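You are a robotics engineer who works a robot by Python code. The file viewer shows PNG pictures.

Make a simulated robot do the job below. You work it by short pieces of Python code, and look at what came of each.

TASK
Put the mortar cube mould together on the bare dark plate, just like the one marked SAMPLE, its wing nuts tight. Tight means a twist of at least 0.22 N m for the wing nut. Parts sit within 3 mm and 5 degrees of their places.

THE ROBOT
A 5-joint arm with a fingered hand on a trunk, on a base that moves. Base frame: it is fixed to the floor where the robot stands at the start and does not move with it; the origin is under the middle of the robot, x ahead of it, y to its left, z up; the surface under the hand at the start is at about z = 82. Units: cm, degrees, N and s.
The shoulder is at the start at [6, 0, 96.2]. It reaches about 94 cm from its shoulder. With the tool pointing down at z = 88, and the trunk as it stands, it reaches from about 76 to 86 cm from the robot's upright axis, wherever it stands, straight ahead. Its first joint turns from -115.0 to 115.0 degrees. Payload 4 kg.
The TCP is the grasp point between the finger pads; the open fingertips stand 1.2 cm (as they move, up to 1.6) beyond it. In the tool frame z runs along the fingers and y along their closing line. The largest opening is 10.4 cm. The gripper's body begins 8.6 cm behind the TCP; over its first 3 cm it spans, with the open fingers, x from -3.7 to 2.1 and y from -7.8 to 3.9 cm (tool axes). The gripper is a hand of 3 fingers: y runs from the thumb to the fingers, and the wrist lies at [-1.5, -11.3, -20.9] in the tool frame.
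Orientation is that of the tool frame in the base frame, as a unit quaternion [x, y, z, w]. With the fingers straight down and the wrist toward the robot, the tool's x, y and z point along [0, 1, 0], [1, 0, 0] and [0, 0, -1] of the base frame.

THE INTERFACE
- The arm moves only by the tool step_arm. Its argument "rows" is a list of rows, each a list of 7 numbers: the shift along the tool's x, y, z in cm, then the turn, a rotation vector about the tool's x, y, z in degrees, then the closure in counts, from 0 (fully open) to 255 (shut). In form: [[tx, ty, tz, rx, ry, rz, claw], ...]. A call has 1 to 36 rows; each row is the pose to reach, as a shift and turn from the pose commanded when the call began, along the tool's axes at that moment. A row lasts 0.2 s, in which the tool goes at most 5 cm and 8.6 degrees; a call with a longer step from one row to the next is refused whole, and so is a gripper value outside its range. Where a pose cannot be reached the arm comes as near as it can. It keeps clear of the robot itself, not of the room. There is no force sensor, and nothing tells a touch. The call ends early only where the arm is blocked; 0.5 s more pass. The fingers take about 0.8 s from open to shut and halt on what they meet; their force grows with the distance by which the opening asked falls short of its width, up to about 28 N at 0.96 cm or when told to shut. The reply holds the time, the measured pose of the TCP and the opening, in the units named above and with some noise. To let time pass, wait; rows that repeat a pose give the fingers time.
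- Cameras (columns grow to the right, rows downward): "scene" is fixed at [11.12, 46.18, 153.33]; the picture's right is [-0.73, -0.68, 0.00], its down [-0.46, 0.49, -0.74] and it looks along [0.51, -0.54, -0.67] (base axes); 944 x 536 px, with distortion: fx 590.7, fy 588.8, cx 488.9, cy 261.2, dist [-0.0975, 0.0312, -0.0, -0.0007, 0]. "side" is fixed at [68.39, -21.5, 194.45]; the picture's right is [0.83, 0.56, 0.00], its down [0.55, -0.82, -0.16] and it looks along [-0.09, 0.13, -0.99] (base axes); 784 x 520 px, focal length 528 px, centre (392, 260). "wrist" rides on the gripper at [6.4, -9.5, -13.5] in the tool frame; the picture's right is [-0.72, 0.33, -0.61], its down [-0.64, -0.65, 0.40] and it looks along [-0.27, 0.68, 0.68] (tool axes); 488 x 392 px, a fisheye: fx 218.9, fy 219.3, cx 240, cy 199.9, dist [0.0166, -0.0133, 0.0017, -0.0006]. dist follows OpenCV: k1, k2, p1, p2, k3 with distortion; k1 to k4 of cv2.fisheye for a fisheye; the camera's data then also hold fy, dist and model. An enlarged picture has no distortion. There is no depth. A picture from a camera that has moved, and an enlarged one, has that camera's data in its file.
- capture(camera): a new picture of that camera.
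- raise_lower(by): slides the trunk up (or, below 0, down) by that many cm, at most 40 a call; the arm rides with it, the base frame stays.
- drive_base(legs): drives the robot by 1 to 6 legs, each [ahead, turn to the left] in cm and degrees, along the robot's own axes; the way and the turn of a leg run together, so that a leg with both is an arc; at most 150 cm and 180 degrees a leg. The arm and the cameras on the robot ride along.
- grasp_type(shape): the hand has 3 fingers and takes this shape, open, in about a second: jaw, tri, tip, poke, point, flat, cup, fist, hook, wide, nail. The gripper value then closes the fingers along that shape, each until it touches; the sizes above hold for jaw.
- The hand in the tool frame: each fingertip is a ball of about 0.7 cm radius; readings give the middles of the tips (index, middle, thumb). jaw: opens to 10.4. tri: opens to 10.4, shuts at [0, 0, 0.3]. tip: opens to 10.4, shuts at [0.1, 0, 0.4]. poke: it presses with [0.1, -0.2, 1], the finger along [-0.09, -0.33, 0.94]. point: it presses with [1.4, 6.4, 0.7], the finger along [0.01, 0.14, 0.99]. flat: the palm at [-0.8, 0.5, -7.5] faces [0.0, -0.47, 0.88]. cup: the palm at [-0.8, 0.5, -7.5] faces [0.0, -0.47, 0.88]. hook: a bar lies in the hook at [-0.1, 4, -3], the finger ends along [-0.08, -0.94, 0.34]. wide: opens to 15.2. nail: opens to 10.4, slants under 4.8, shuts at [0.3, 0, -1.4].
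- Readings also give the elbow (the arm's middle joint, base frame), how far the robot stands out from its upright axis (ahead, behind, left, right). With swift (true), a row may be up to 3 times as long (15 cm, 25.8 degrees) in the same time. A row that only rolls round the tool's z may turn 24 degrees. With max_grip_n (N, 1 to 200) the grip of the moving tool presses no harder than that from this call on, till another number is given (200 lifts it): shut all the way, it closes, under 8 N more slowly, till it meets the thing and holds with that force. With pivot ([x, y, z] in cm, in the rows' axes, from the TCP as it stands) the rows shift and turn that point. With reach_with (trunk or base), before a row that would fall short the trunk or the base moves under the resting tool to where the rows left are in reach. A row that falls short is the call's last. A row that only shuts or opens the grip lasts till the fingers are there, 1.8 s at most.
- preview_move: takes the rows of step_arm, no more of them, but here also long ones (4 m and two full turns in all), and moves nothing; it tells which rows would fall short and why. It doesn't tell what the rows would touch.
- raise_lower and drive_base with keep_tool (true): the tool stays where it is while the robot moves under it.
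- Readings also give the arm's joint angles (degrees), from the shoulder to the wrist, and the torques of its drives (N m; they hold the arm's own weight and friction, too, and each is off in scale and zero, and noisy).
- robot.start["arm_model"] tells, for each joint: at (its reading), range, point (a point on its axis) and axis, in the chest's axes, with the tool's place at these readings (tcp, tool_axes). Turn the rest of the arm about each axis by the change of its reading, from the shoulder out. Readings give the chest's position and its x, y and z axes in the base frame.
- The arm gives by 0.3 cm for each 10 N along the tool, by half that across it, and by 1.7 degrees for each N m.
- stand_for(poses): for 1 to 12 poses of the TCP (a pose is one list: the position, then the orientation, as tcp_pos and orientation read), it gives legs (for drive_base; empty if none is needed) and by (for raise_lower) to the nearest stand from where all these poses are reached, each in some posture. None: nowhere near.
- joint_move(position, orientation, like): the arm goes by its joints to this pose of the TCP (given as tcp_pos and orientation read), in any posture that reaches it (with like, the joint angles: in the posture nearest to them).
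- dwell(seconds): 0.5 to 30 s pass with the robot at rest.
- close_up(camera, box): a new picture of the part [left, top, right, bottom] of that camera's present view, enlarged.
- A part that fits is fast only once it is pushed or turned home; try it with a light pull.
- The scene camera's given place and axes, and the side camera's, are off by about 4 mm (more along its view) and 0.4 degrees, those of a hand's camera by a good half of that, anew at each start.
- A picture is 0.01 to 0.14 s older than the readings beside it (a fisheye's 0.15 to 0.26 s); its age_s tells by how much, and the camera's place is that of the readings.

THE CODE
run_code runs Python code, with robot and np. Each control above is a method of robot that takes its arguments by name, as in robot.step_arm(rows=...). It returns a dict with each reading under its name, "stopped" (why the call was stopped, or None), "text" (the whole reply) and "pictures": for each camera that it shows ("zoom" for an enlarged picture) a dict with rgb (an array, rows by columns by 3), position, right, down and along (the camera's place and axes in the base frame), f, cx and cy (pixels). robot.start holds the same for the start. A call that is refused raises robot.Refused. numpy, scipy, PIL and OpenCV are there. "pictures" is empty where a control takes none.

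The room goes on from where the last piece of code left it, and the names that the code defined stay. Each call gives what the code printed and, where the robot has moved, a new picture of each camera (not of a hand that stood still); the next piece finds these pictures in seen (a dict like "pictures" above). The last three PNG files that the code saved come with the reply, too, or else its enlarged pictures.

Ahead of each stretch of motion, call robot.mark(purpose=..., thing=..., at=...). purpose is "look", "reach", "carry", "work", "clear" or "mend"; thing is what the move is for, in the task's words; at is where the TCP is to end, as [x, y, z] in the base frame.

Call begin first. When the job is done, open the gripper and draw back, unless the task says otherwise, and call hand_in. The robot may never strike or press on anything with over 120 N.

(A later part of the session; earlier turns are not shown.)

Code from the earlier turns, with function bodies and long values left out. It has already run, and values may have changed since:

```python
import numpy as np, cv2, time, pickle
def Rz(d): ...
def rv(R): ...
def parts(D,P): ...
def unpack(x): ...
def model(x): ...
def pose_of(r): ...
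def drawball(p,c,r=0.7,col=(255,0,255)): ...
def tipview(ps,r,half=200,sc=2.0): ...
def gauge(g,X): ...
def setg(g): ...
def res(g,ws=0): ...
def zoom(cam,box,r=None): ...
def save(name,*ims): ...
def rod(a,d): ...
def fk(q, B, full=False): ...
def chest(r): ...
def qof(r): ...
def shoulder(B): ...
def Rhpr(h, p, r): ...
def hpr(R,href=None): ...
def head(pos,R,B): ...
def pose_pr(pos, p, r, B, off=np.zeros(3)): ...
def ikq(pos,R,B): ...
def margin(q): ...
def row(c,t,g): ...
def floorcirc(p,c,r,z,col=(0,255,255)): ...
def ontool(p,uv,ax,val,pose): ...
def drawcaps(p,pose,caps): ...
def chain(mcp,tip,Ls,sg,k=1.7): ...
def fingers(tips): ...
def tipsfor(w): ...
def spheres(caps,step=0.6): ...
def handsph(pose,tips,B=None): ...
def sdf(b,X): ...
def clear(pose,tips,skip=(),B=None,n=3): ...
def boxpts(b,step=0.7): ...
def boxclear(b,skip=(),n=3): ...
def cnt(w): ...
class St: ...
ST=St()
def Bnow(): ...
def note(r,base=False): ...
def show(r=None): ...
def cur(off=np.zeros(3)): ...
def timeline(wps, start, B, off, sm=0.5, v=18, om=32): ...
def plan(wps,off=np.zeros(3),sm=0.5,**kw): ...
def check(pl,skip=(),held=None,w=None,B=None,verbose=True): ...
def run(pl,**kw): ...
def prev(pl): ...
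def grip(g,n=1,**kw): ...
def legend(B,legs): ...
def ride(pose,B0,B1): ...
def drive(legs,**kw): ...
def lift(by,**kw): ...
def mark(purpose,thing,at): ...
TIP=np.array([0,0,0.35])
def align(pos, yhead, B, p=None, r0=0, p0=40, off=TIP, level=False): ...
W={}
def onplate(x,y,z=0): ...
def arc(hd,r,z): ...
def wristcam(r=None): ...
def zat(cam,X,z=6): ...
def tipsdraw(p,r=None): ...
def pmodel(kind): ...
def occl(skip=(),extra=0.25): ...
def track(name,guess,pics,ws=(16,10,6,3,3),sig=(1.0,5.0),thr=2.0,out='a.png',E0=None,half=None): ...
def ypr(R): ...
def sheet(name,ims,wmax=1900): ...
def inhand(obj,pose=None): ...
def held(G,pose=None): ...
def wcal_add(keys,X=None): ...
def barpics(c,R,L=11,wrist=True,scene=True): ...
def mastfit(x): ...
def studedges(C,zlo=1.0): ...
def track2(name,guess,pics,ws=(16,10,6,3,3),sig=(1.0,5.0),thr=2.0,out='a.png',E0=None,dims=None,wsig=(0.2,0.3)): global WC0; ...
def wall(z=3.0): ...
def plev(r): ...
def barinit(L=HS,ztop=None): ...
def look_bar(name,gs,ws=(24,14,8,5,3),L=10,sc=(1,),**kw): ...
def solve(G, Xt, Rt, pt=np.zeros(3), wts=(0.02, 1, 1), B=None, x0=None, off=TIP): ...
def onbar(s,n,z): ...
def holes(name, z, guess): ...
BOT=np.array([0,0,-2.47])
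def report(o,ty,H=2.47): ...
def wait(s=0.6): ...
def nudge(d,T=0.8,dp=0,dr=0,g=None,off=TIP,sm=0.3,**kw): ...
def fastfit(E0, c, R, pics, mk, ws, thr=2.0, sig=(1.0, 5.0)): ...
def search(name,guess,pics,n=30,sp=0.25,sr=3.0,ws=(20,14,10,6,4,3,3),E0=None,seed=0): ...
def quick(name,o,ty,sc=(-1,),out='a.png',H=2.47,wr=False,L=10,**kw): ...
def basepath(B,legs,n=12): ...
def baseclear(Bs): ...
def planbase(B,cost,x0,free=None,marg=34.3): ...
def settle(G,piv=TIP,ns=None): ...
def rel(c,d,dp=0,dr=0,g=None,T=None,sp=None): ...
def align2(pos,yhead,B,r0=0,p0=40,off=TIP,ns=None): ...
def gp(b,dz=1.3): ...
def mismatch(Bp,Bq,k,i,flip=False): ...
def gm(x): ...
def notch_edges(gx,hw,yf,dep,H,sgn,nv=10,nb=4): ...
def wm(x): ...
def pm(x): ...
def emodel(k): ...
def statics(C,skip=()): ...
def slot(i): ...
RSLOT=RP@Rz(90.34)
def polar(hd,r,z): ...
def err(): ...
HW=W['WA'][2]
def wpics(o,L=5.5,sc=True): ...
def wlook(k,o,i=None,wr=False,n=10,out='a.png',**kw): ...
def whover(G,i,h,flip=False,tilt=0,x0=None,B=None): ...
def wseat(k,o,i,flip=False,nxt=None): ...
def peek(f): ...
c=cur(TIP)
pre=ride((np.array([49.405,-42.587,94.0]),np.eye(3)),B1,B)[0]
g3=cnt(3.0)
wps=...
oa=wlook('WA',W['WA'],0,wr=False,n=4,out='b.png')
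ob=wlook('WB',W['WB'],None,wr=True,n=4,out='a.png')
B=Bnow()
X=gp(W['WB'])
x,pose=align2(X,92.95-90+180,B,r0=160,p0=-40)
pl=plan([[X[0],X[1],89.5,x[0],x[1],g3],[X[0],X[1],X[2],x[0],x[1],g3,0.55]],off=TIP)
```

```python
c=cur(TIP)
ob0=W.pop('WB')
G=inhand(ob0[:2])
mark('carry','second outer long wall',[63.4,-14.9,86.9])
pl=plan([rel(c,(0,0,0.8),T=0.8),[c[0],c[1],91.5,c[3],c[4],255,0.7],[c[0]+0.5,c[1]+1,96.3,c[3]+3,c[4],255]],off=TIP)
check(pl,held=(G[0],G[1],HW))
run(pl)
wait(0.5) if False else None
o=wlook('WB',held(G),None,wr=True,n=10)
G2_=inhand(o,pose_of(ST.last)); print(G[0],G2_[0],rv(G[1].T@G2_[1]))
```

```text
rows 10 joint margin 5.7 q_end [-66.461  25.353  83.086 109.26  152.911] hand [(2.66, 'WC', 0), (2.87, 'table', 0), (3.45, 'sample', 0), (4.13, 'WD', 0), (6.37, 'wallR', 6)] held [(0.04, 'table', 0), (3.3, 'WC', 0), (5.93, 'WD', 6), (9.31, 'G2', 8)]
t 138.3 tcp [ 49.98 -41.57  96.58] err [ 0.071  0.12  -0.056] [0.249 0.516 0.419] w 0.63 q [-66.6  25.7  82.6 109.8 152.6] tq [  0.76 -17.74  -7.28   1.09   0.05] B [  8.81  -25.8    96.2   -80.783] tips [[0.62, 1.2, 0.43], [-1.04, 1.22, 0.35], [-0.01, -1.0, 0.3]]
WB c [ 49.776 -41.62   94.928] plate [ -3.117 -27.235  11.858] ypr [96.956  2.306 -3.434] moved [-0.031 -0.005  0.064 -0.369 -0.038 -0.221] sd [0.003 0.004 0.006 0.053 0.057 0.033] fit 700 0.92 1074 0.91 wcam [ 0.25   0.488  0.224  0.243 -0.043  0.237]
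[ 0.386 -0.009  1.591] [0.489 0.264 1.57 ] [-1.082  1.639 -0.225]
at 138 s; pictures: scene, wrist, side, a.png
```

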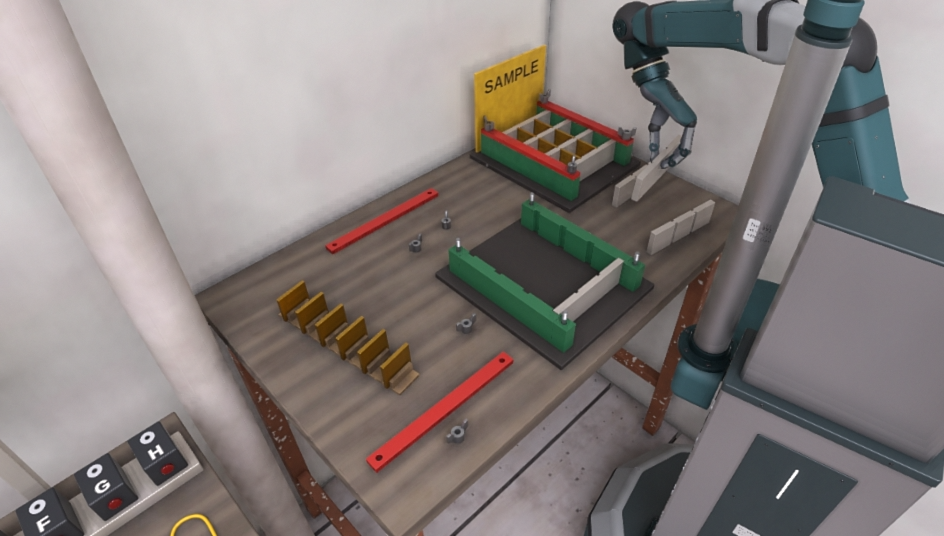

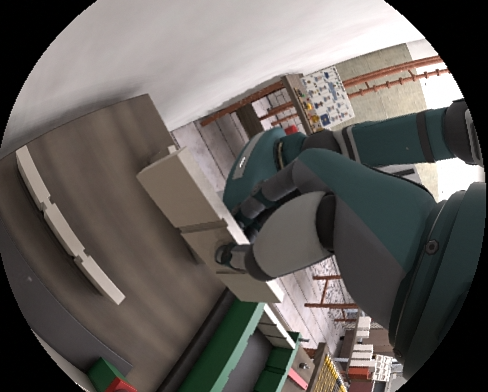

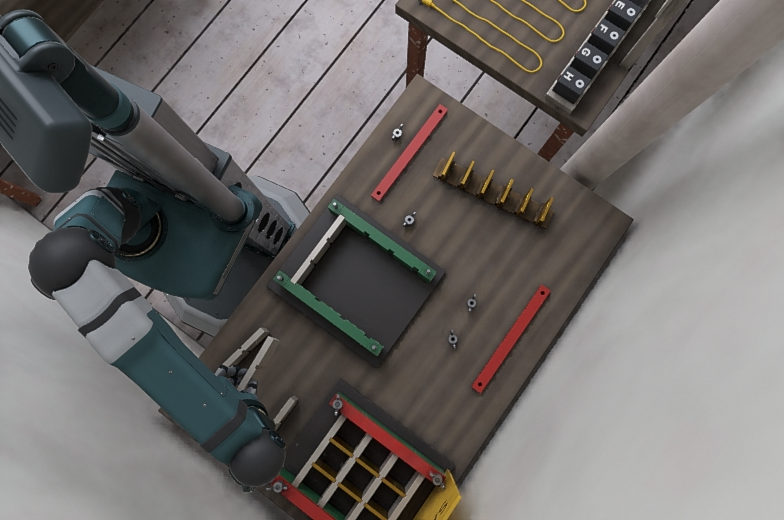

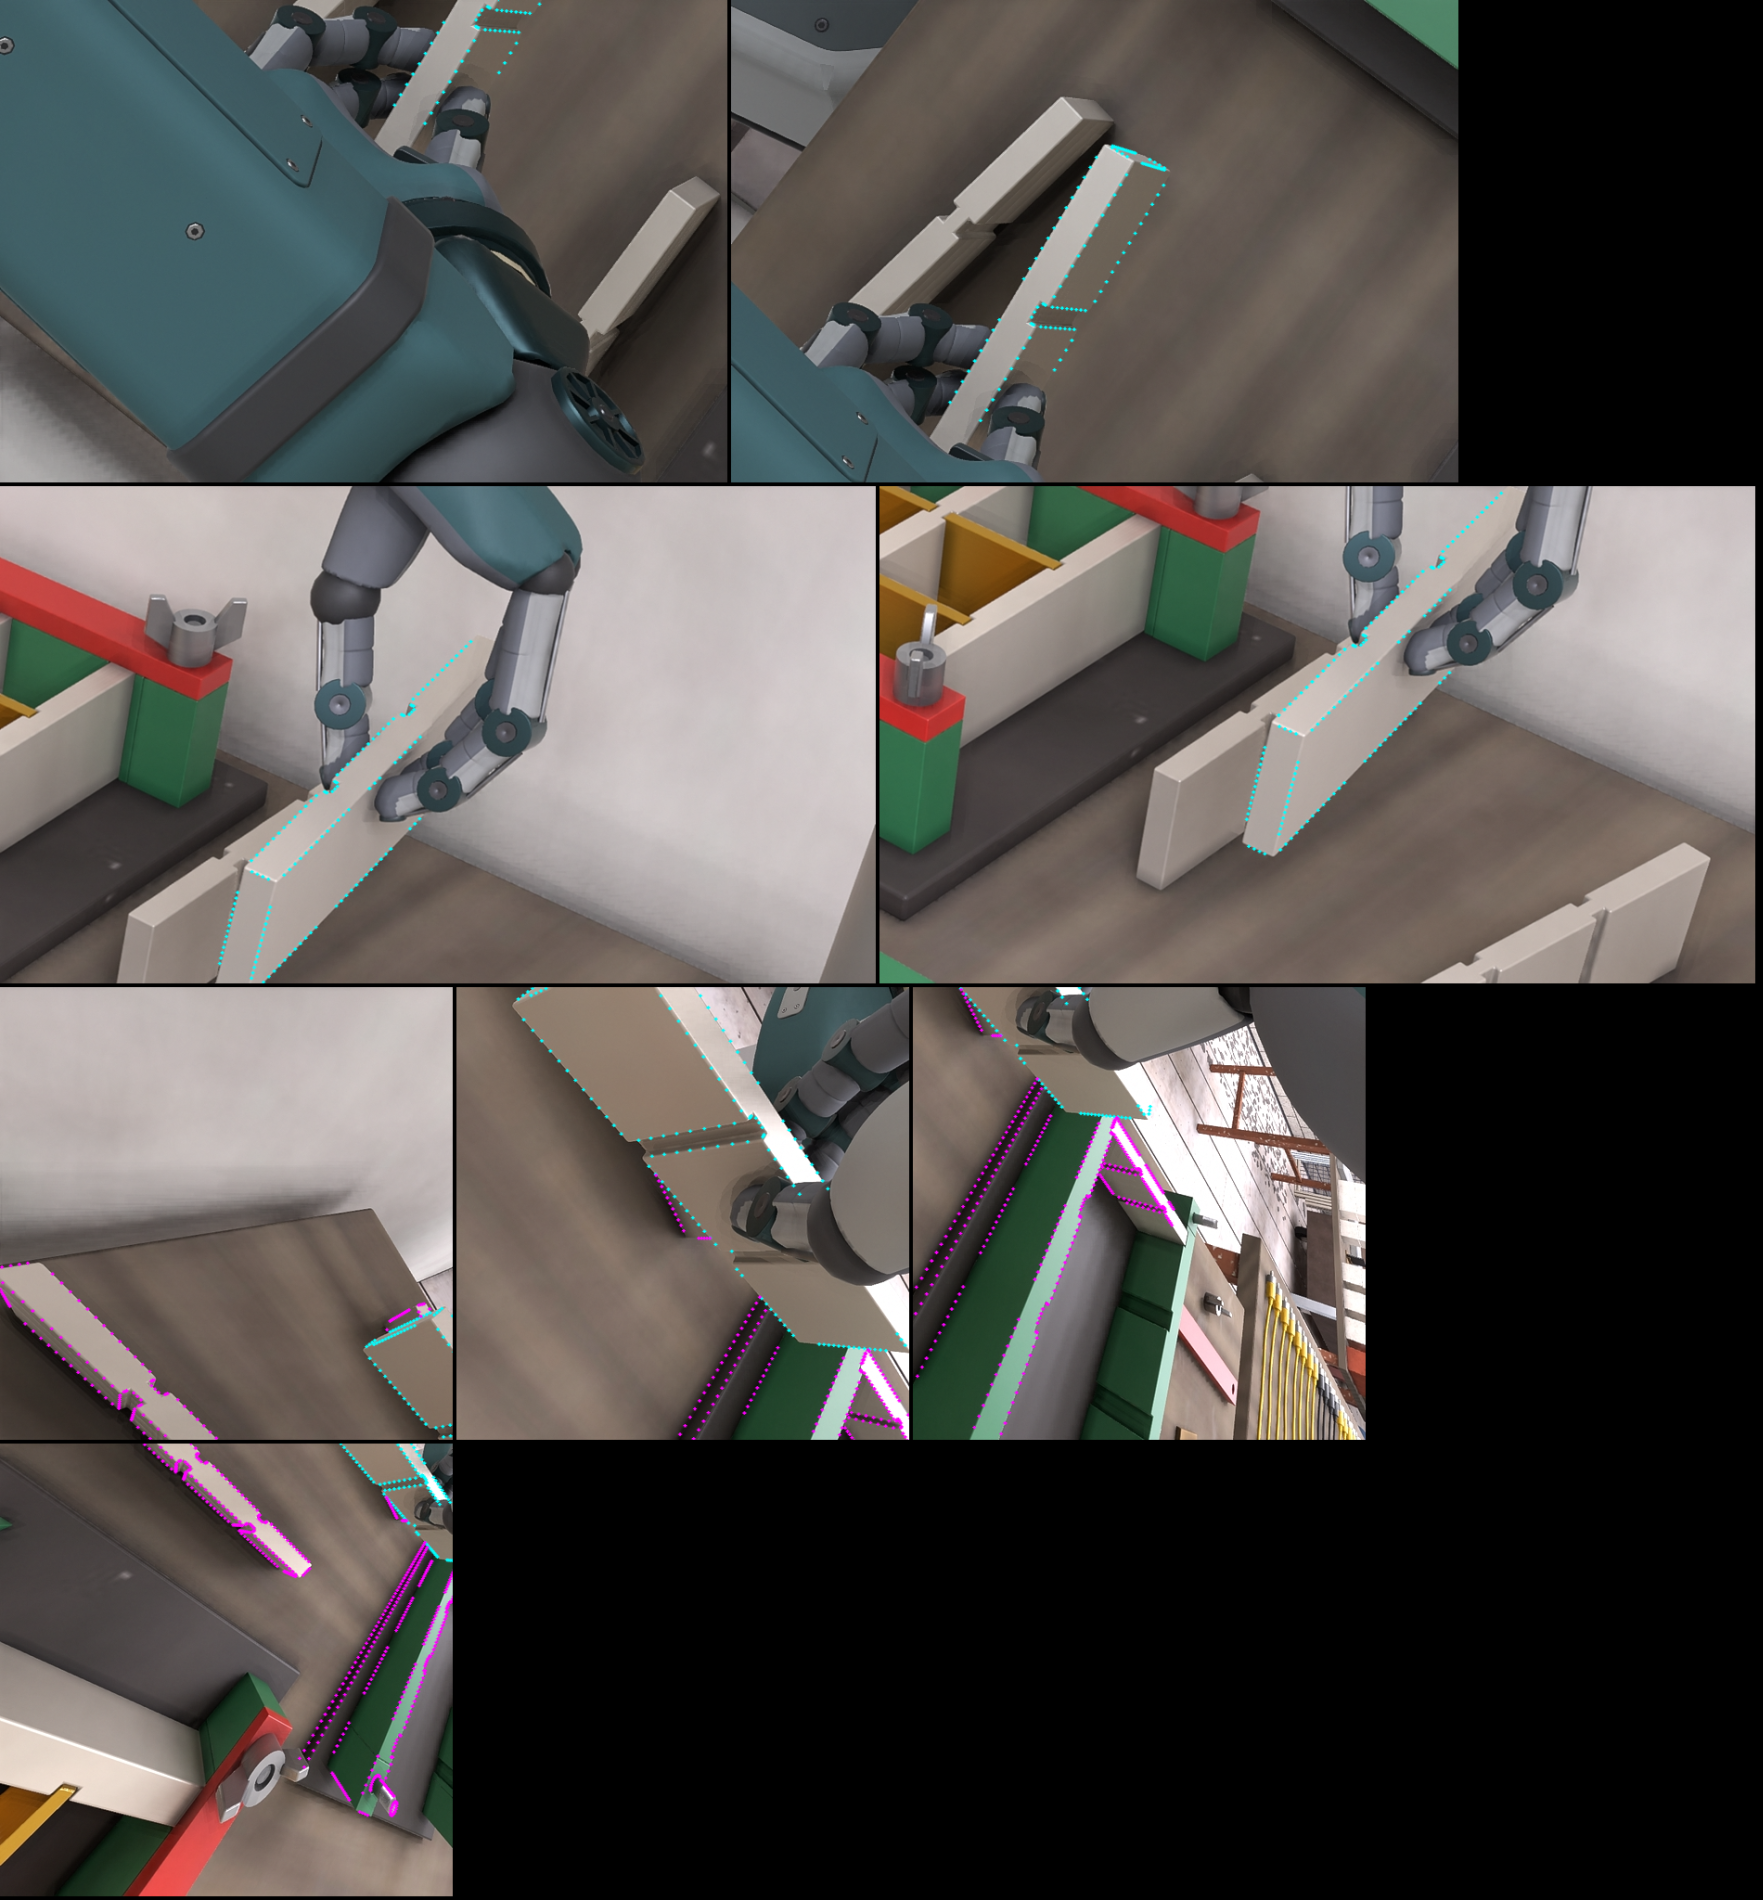

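```python
G=inhand(o)   # relative to the commanded pose
print(G[0],G2_[0])
B=Bnow()
for d in (-32,-35,-38,-41,-44,-47):
    Bq=legend(B,[[d,0]])
    res_=whover(G2_,3,0.8,flip=True,x0=[63.4,-14.9,92.5,41,-27],B=Bq)
    print(d,Bq,res_)
```

```text
[0.391 0.195 1.657] [0.489 0.264 1.57 ]
-32 [  3.684   5.787  96.2   -80.783] ([np.float64(60.62975584539462), np.float64(-14.832475383299007), np.float64(91.41910754905042), np.float64(81.82231705238219), np.float64(-15.721056591000538), np.float64(92.5), np.float64(41.0), np.float64(-27.0)], array([41.116,  0.166,  0.244]), (array([ 60.405, -14.713,  91.66 ]), array([[ 0.214,  0.737,  0.641],
       [ 0.939,  0.025, -0.342],
       [-0.268,  0.675, -0.687]])))
-35 [  3.204   8.748  96.2   -80.783] ([np.float64(61.76227395268173), np.float64(-14.858851089144538), np.float64(92.21315011323999), np.float64(61.411560521246514), np.float64(-21.2041433077149), np.float64(92.5), np.float64(41.0), np.float64(-27.0)], array([20.062,  0.037,  0.04 ]), (array([ 61.64 , -14.741,  92.519]), array([[ 0.109,  0.931,  0.35 ],
       [ 0.942,  0.016, -0.335],
       [-0.318,  0.366, -0.875]])))
-38 [  2.723  11.709  96.2   -80.783] ([np.float64(62.43938880914098), np.float64(-14.88054079993009), np.float64(92.4472674405457), np.float64(50.97940501729167), np.float64(-24.86073965517431), np.float64(92.5), np.float64(41.0), np.float64(-27.0)], array([9.2  , 0.013, 0.012]), (array([ 62.377, -14.765,  92.772]), array([[ 0.048,  0.983,  0.178],
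       [ 0.944,  0.014, -0.33 ],
       [-0.327,  0.184, -0.927]])))
-41 [  2.243  14.671  96.2   -80.783] ([np.float64(62.900291605903945), np.float64(-14.895914552766556), np.float64(92.52929371683045), np.float64(44.24317610340951), np.float64(-27.872090603316064), np.float64(92.5), np.float64(41.0), np.float64(-27.0)], array([2.108, 0.002, 0.002]), (array([ 62.878, -14.782,  92.859]), array([[ 0.008,  0.998,  0.062],
       [ 0.945,  0.013, -0.326],
       [-0.326,  0.061, -0.943]])))
-44 [  1.762  17.632  96.2   -80.783] ([np.float64(63.23701475561646), np.float64(-14.907342628514904), np.float64(92.55275307182141), np.float64(39.446535137031546), np.float64(-30.52738678630353), np.float64(92.5), np.float64(41.0), np.float64(-27.0)], array([-3.005, -0.003, -0.003]), (array([ 63.245, -14.794,  92.884]), array([[-0.021,  1.   , -0.022],
       [ 0.946,  0.013, -0.323],
       [-0.323, -0.028, -0.946]])))
-47 [  1.282  20.593  96.2   -80.783] ([np.float64(63.494370964646706), np.float64(-14.916166326828224), np.float64(92.55040683657224), np.float64(35.83740840450479), np.float64(-32.93961268334514), np.float64(92.5), np.float64(41.0), np.float64(-27.0)], array([-6.902, -0.006, -0.005]), (array([ 63.525, -14.804,  92.881]), array([[-0.043,  0.995, -0.086],
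       [ 0.947,  0.013, -0.321],
       [-0.318, -0.095, -0.943]])))
at 138 s; pictures: none, as the robot has not moved
```

```python
drive([[-42.2,0]])
B=Bnow()
xh,e,ph=whover(G2_,3,0.9,flip=True,x0=[63.4,-14.9,92.5,41,-27],B=B); print(np.round(xh[:5],2),e)
c=cur(TIP); print(c)
for mid in ([53,-9,99,0,70],[53,-9,98,0,63],[53,-9,98,-10,63]):
    wps=[mid+[255],[xh[0]-1.5,xh[1]+0.8,96.5,xh[3]-5,xh[4]+8,255],list(xh[:5])+[255,0.5]]
    pl=plan(wps,off=TIP,om=36)
    check(pl,held=(G2_[0],G2_[1],HW))
```

```text
wanted [  2.051  15.855  96.2   -80.783] got [  1.91   14.91   96.17  -80.166] [1.97, 14.77, -80.1]
t 140.9 tcp [43.49 -0.4  96.77] err [ 0.069  0.121 -0.056] [0.411 0.448 0.369] w 0.63 q [-66.5  25.8  82.5 109.9 152.6] tq [  0.65 -16.59  -7.94   1.07   0.06] B [  1.91   14.91   96.17  -80.166] tips [[0.7, 1.22, 0.4], [-1.23, 1.14, 0.36], [-0.01, -1.0, 0.3]]
[ 62.92 -14.9   92.63  43.95 -28.02] [1.801 0.002 0.002]
[ 43.421  -0.422  96.49  -37.693 152.975]
rows 32 joint margin 5.7 q_end [-58.831  24.865  92.246  18.941 -28.018] hand [(5.75, 'sNL', 2), (7.52, 'sFL', 31), (7.7, 'sFR', 31), (7.89, 'G1', 1), (7.98, 'G2', 31)] held [(0.88, 'G1', 31), (0.88, 'G2', 31), (1.38, 'sFR', 31), (1.49, 'sFL', 30), (2.39, 'sNL', 0)]
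rows 32 joint margin 5.7 q_end [-58.831  24.865  92.246  18.941 -28.018] hand [(5.62, 'sNL', 2), (7.52, 'sFL', 31), (7.7, 'sFR', 31), (7.72, 'G1', 3), (7.98, 'G2', 31)] held [(0.88, 'G1', 31), (0.88, 'G2', 31), (1.38, 'sFR', 31), (1.49, 'sFL', 30), (2.37, 'sNL', 0)]
rows 32 joint margin 5.5 q_end [-58.831  24.865  92.246  18.941 -28.018] hand [(5.62, 'sNL', 2), (7.52, 'sFL', 31), (7.7, 'sFR', 31), (7.73, 'G1', 3), (7.98, 'G2', 31)] held [(0.88, 'G1', 31), (0.88, 'G2', 31), (1.38, 'sFR', 31), (1.49, 'sFL', 30), (2.36, 'sNL', 0)]
at 141 s; pictures: scene, wrist, side
```

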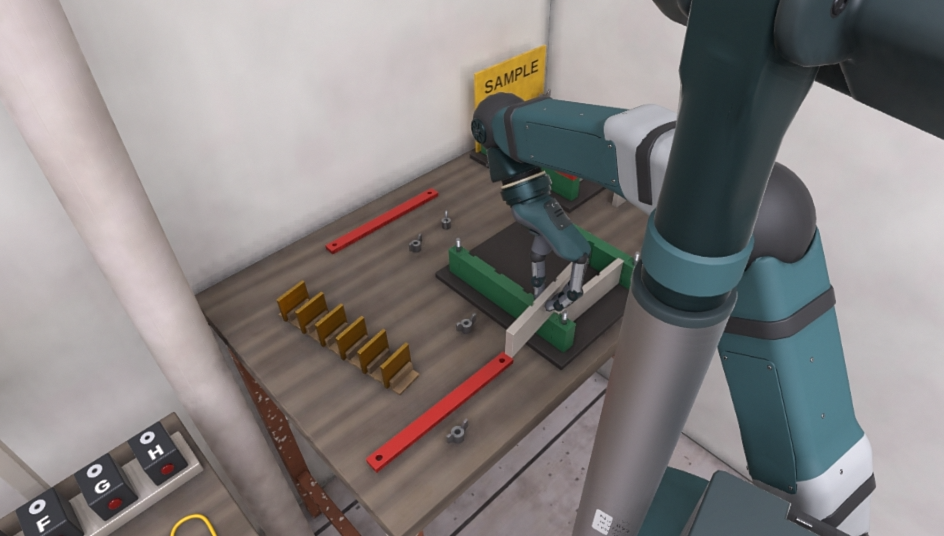

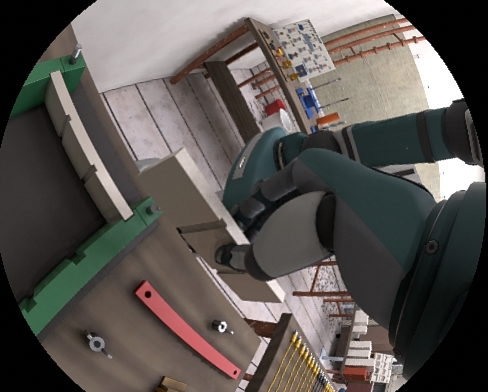

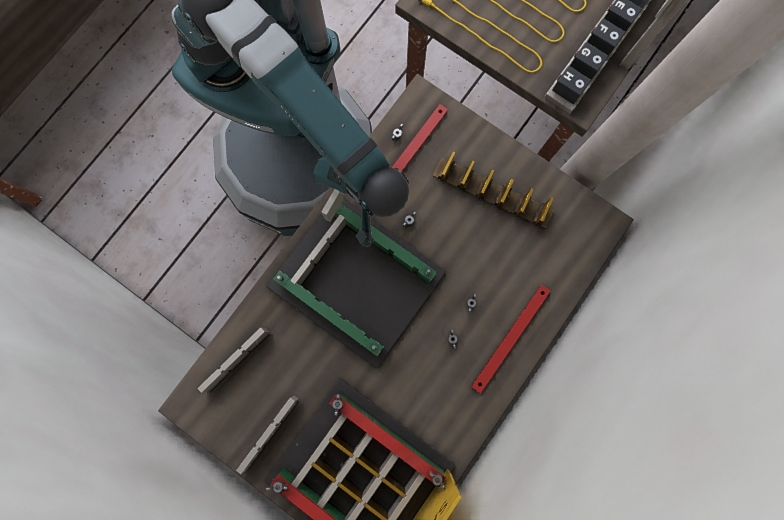

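```python
xh,e,ph=whover(G2_,3,1.1,flip=True,x0=[63.4,-14.9,92.5,41,-27],B=B)
wps=[[53,-9,98,0,63,255],[xh[0]-1.5,xh[1]+0.8,96.5,xh[3]-5,xh[4]+8,255],list(xh[:5])+[255,0.5]]
pl=plan(wps,off=TIP,om=36)
run(pl)
o=wlook('WB',held(G2_),3,wr=True,n=12)
G3=inhand(o,pose_of(ST.last)); print(G2_[0],G3[0],rv(G2_[1].T@G3[1]))
```

```text
t 147.7 tcp [ 62.67 -14.34  92.79] err [-0.23   0.443 -0.372] [0.141 0.436 0.308] w 0.69 q [-59.   24.6  92.9  19.  -28.2] tq [  0.3  -18.8   -9.65  -1.12   0.12] B [  1.91   14.915  96.17  -80.186] tips [[0.68, 1.18, 0.37], [-1.08, 1.1, 0.31], [-0.01, -1.22, 0.38]]
WB c [ 62.863 -14.998  90.988] plate [ 8.868 -0.099  7.918] ypr [-88.692  -1.511   3.762] moved [-0.003 -0.003 -0.054  0.312  0.042 -0.021] sd [0.004 0.007 0.008 0.073 0.074 0.036] fit 601 0.94 542 0.65 wcam [ 0.185  0.356  0.379  0.    -0.352  0.512]
 end L bottom off [-0.444 -0.252  0.331]
 end R bottom off [-0.155 -0.242  0.782]
 lean x -3.7953853462639806 lean y 1.4215701702878227
[0.489 0.264 1.57 ] [-0.039  0.094  1.925] [ 2.409 -1.609  0.732]
at 148 s; pictures: scene, wrist, side, a.png
```

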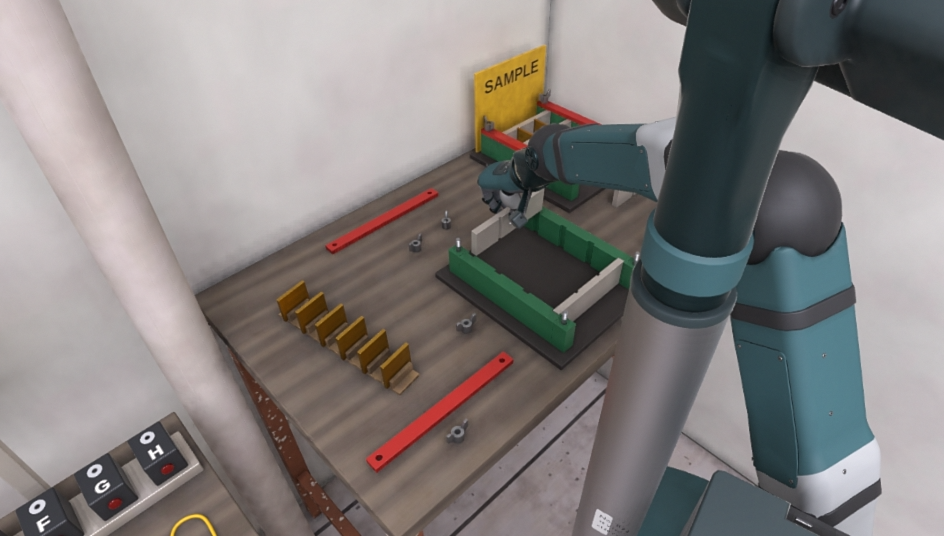

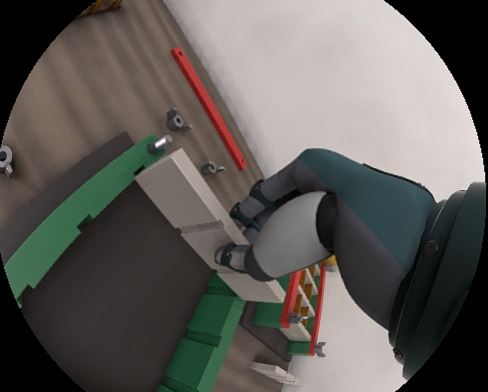

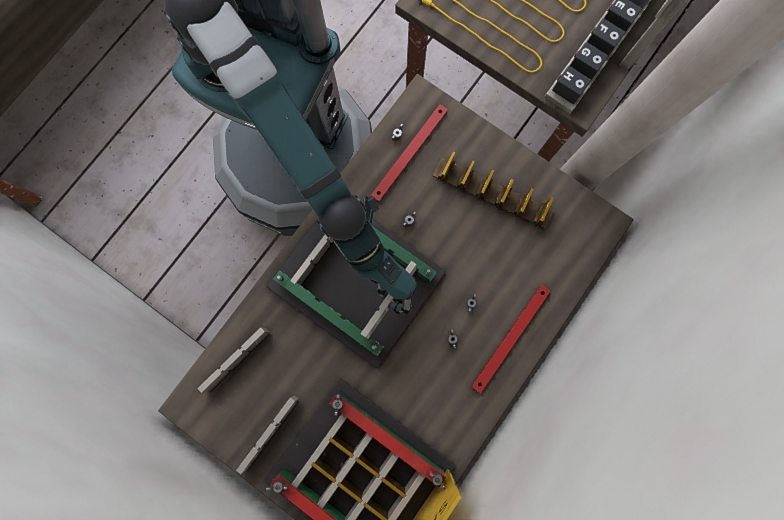

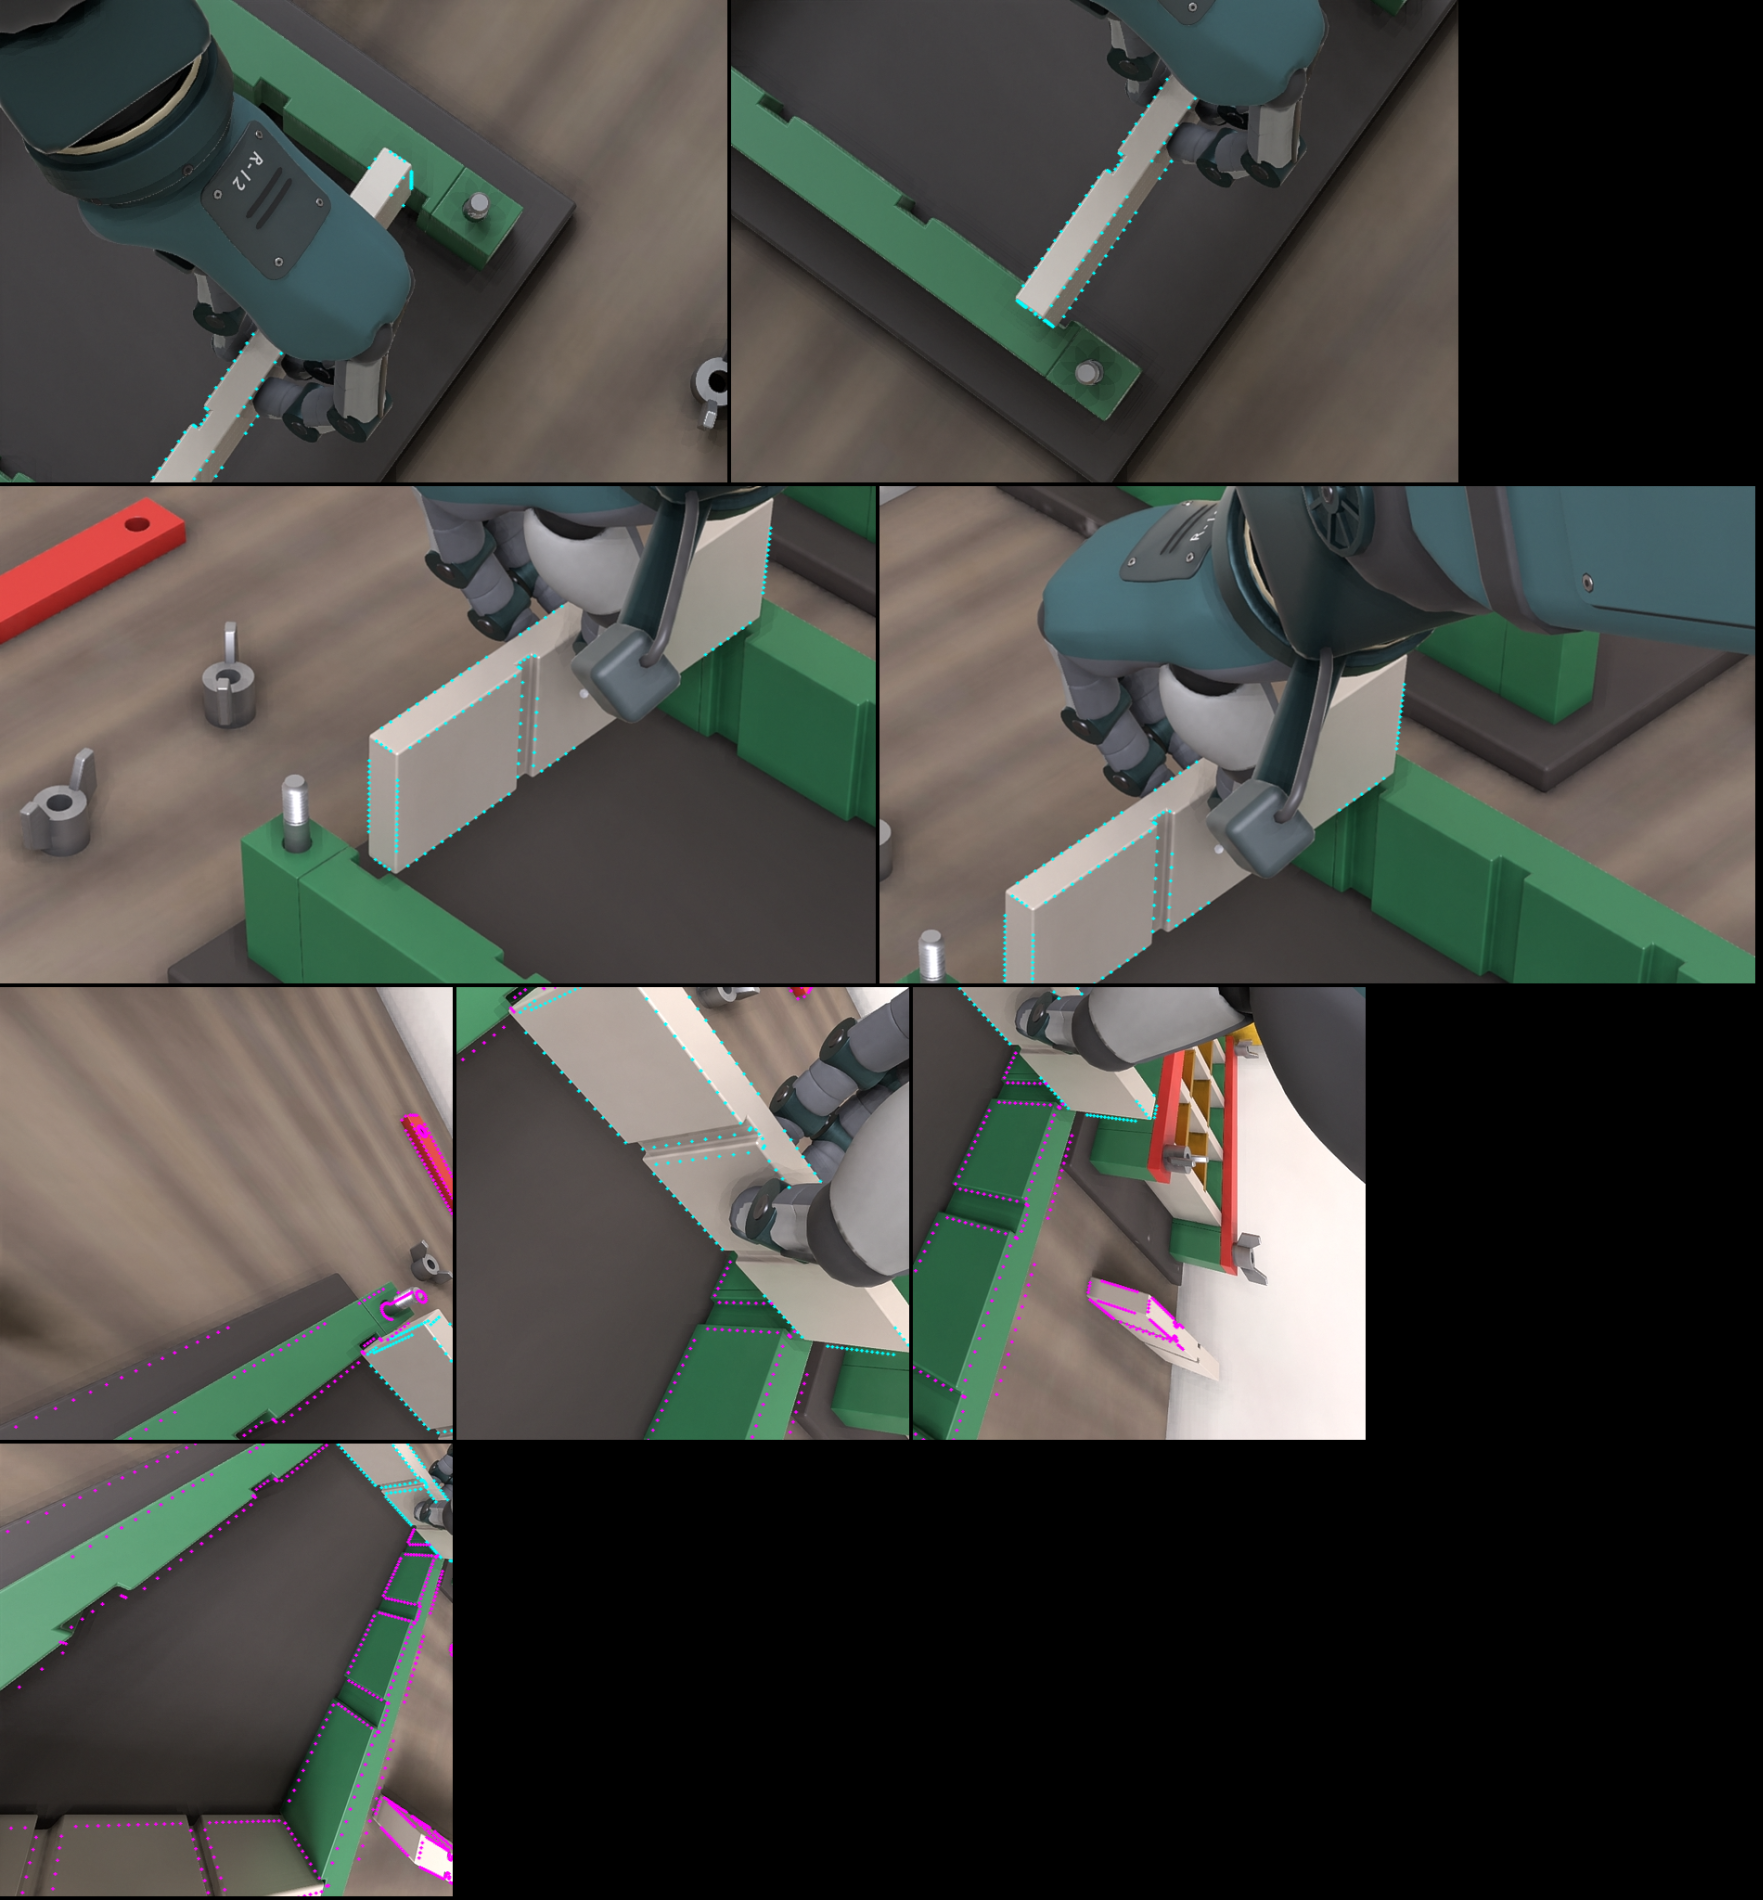

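```python
r=robot.capture(camera='wrist'); print(r.keys()); print(r['text'][:600])
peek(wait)
```

```text
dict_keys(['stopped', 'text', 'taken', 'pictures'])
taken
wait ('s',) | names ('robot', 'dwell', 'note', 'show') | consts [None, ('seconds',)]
at 148 s; pictures: none, as the robot has not moved
```

```python
wait(0.5)
o=wlook('WB',o,3,wr=True,n=6)
G3=inhand(o); print(G3[0],rv(G2_[1].T@G3[1]))
for tilt in (0,):
    print(whover(G3,3,0.35,flip=True,tilt=tilt))
for wts in ((0.3,0.3,1),(0.1,0.3,1),(0.3,1,1)):
    s_=solve(G3,slot(3)+[0,0,2.47+0.35],RSLOT@Rz(180),pt=BOT,wts=wts); print(wts,np.round(s_[0][:5],2),s_[1])
print(slot(3),BOT,cur(TIP))
```

```text
t 148.2 tcp [ 62.74 -14.46  92.78] err [-0.16   0.323 -0.382] [0.141 0.436 0.308] w 0.69 q [-59.   24.6  92.7  19.  -28.1] tq [  0.55 -18.75  -9.31  -1.17   0.11] B [  1.91   14.917  96.17  -80.193] tips [[0.68, 1.18, 0.37], [-1.08, 1.1, 0.31], [-0.01, -1.22, 0.38]]
WB c [ 62.899 -14.999  91.065] plate [ 8.904 -0.098  7.995] ypr [-88.652  -1.344   3.534] moved [-0.007  0.004  0.007  0.011  0.253  0.023] sd [0.003 0.005 0.006 0.061 0.056 0.031] fit 677 0.94 905 0.96 wcam [-0.136  0.271  0.244  0.163 -0.062  0.185]
 end L bottom off [-0.424 -0.244  0.433]
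 end R bottom off [-0.124 -0.235  0.833]
 lean x -3.5648799714333417 lean y 1.257514830807348
[ 0.479 -0.122  2.049] [ 1.745 -1.297  1.067]
([np.float64(63.24770908312281), np.float64(-14.767328431347005), np.float64(92.55232374730134), np.float64(42.9321745910364), np.float64(-26.470888171496853)], array([2.933, 0.003, 0.003]), (array([ 63.233, -14.661,  92.885]), array([[ 0.02 ,  0.999,  0.042],
       [ 0.953, -0.006, -0.304],
       [-0.304,  0.046, -0.952]])))
(0.3, 0.3, 1) [ 63.44 -14.84  92.55  40.16 -26.56] [0.294 0.859 0.061]
(0.1, 0.3, 1) [ 63.35 -14.81  92.55  41.39 -26.52] [1.47  0.478 0.034]
(0.3, 1, 1) [ 63.37 -14.8   92.55  41.29 -26.8 ] [1.311 0.342 0.273]
[ 63.334 -14.831  85.497] [ 0.    0.   -2.47] [ 62.92  -14.897  92.832  43.954 -28.022]
at 148 s; pictures: scene, wrist, side, a.png
```

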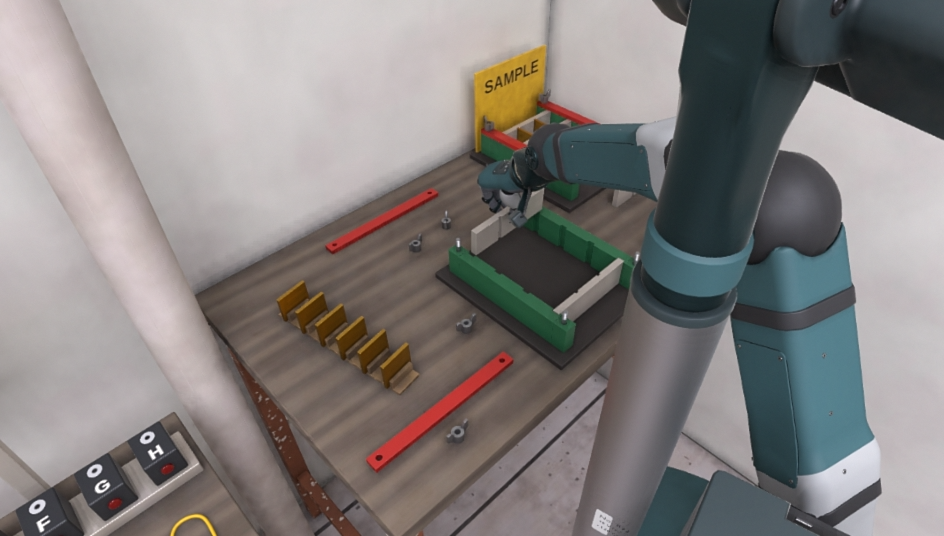

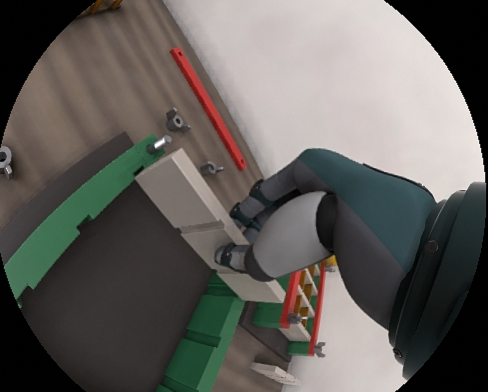

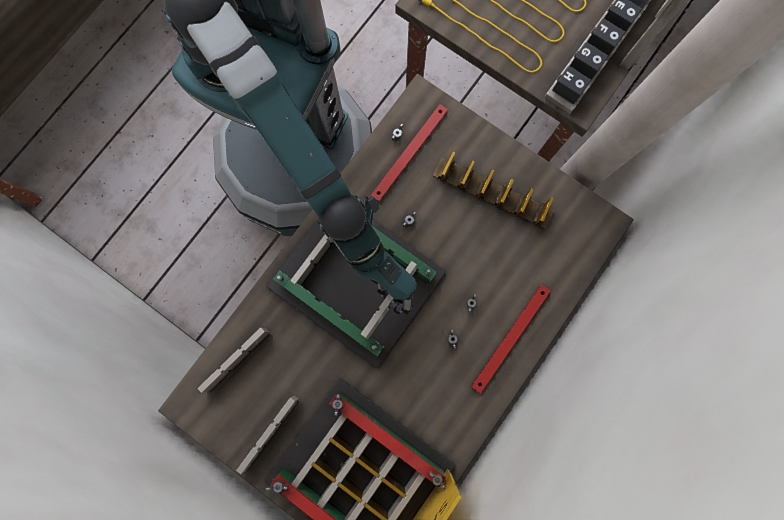

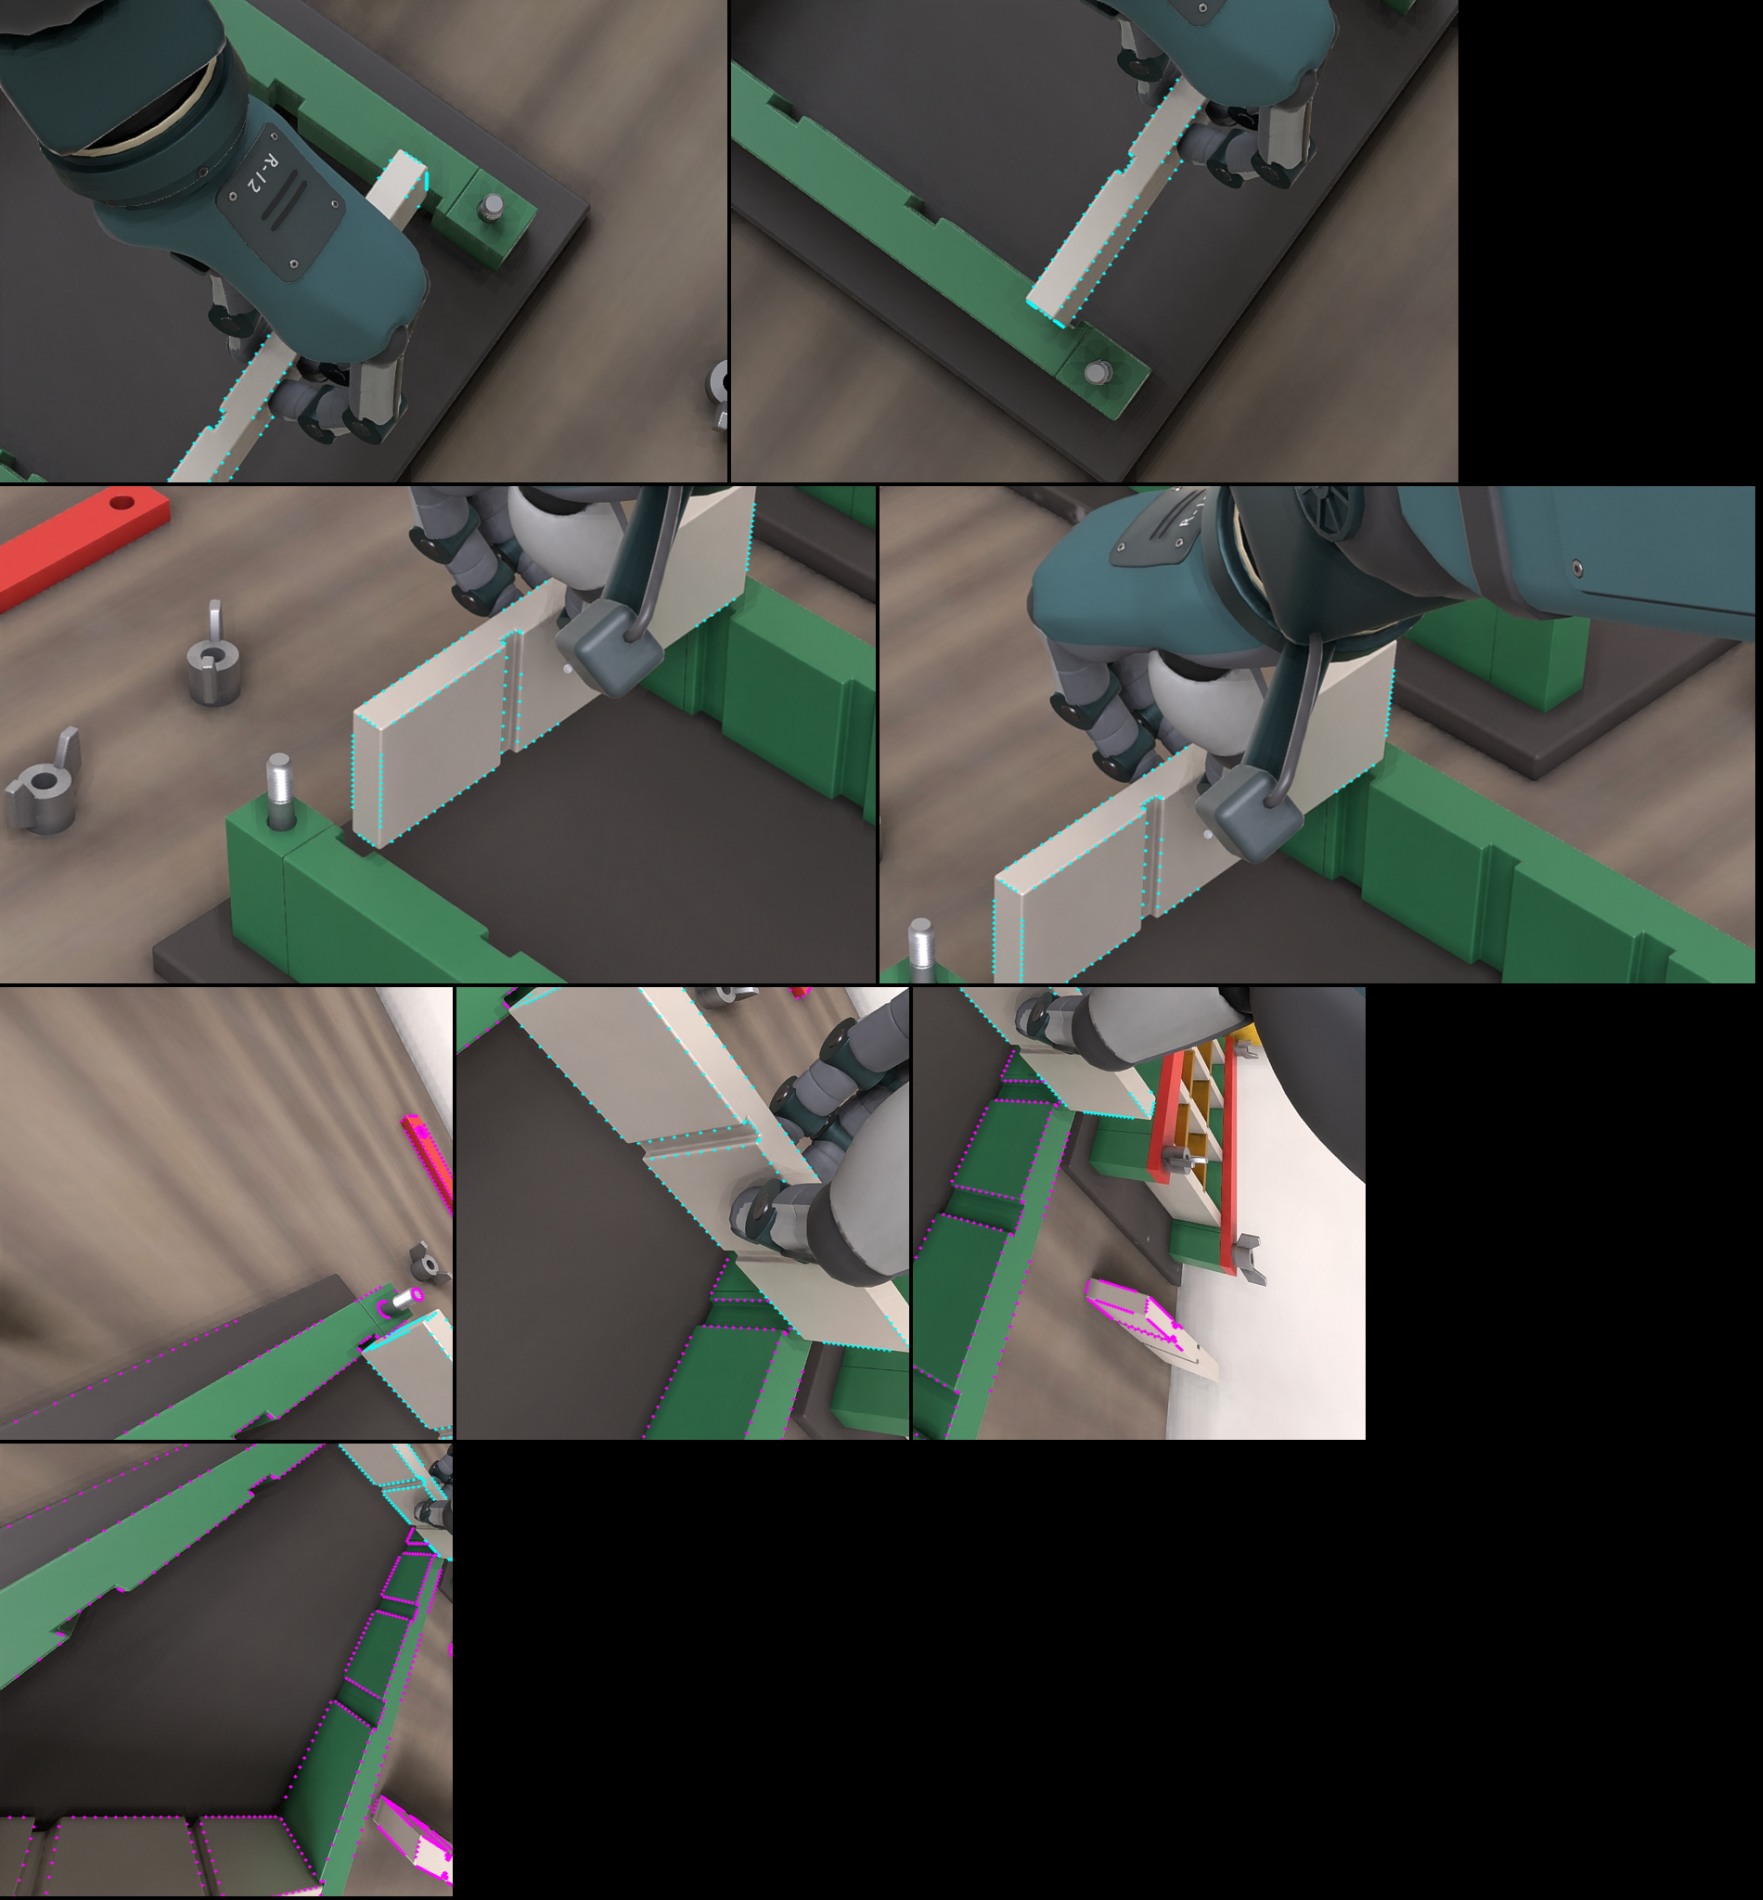

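```python
Gm=inhand(o,pose_of(ST.last))
s_=solve(Gm,slot(3)+[0,0,2.47+0.65],RSLOT@Rz(180),pt=BOT,wts=(0.3,0.3,1)); print(np.round(s_[0][:5],2),s_[1])
run(plan([list(s_[0][:5])+[255,-0.8]],off=TIP,sm=0.3))
wait(0.5)
o=wlook('WB',held(Gm,pose_of(ST.last)),3,wr=True,n=6)
```

```text
[ 63.26 -14.49  92.49  39.7  -26.66] [0.27  0.797 0.056]
t 149.7 tcp [ 63.23 -14.22  92.5 ] err [-0.037  0.172 -0.328] [-0.095  0.457  0.258] w 0.69 q [-59.3  27.2  87.7  25.8 -26.9] tq [  0.63 -19.08  -9.67  -0.98   0.08] B [  1.912  14.915  96.17  -80.196] tips [[0.68, 1.18, 0.37], [-1.08, 1.1, 0.31], [-0.01, -1.22, 0.38]]
t 150.2 tcp [ 63.23 -14.22  92.51] err [-0.037  0.172 -0.318] [-0.095  0.296  0.281] w 0.69 q [-59.3  27.2  87.7  25.7 -26.9] tq [  0.28 -19.74  -9.2   -1.1    0.1 ] B [  1.912  14.916  96.17  -80.198] tips [[0.68, 1.18, 0.37], [-1.08, 1.1, 0.31], [-0.01, -1.22, 0.38]]
WB c [ 63.218 -14.684  90.694] plate [9.21  0.229 7.624] ypr [-89.28    0.846  -0.135] moved [ 0.016 -0.002 -0.006 -0.036 -0.218 -0.053] sd [0.004 0.007 0.006 0.049 0.056 0.032] fit 696 0.95 926 0.95 wcam [-0.066  0.396  0.378  0.093 -0.04   0.178]
 end L bottom off [-0.185  0.177  0.383]
 end R bottom off [-0.071  0.18   0.13 ]
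 lean x 0.145270036507163 lean y -0.8442695959777138
at 150 s; pictures: scene, wrist, side, a.png
```

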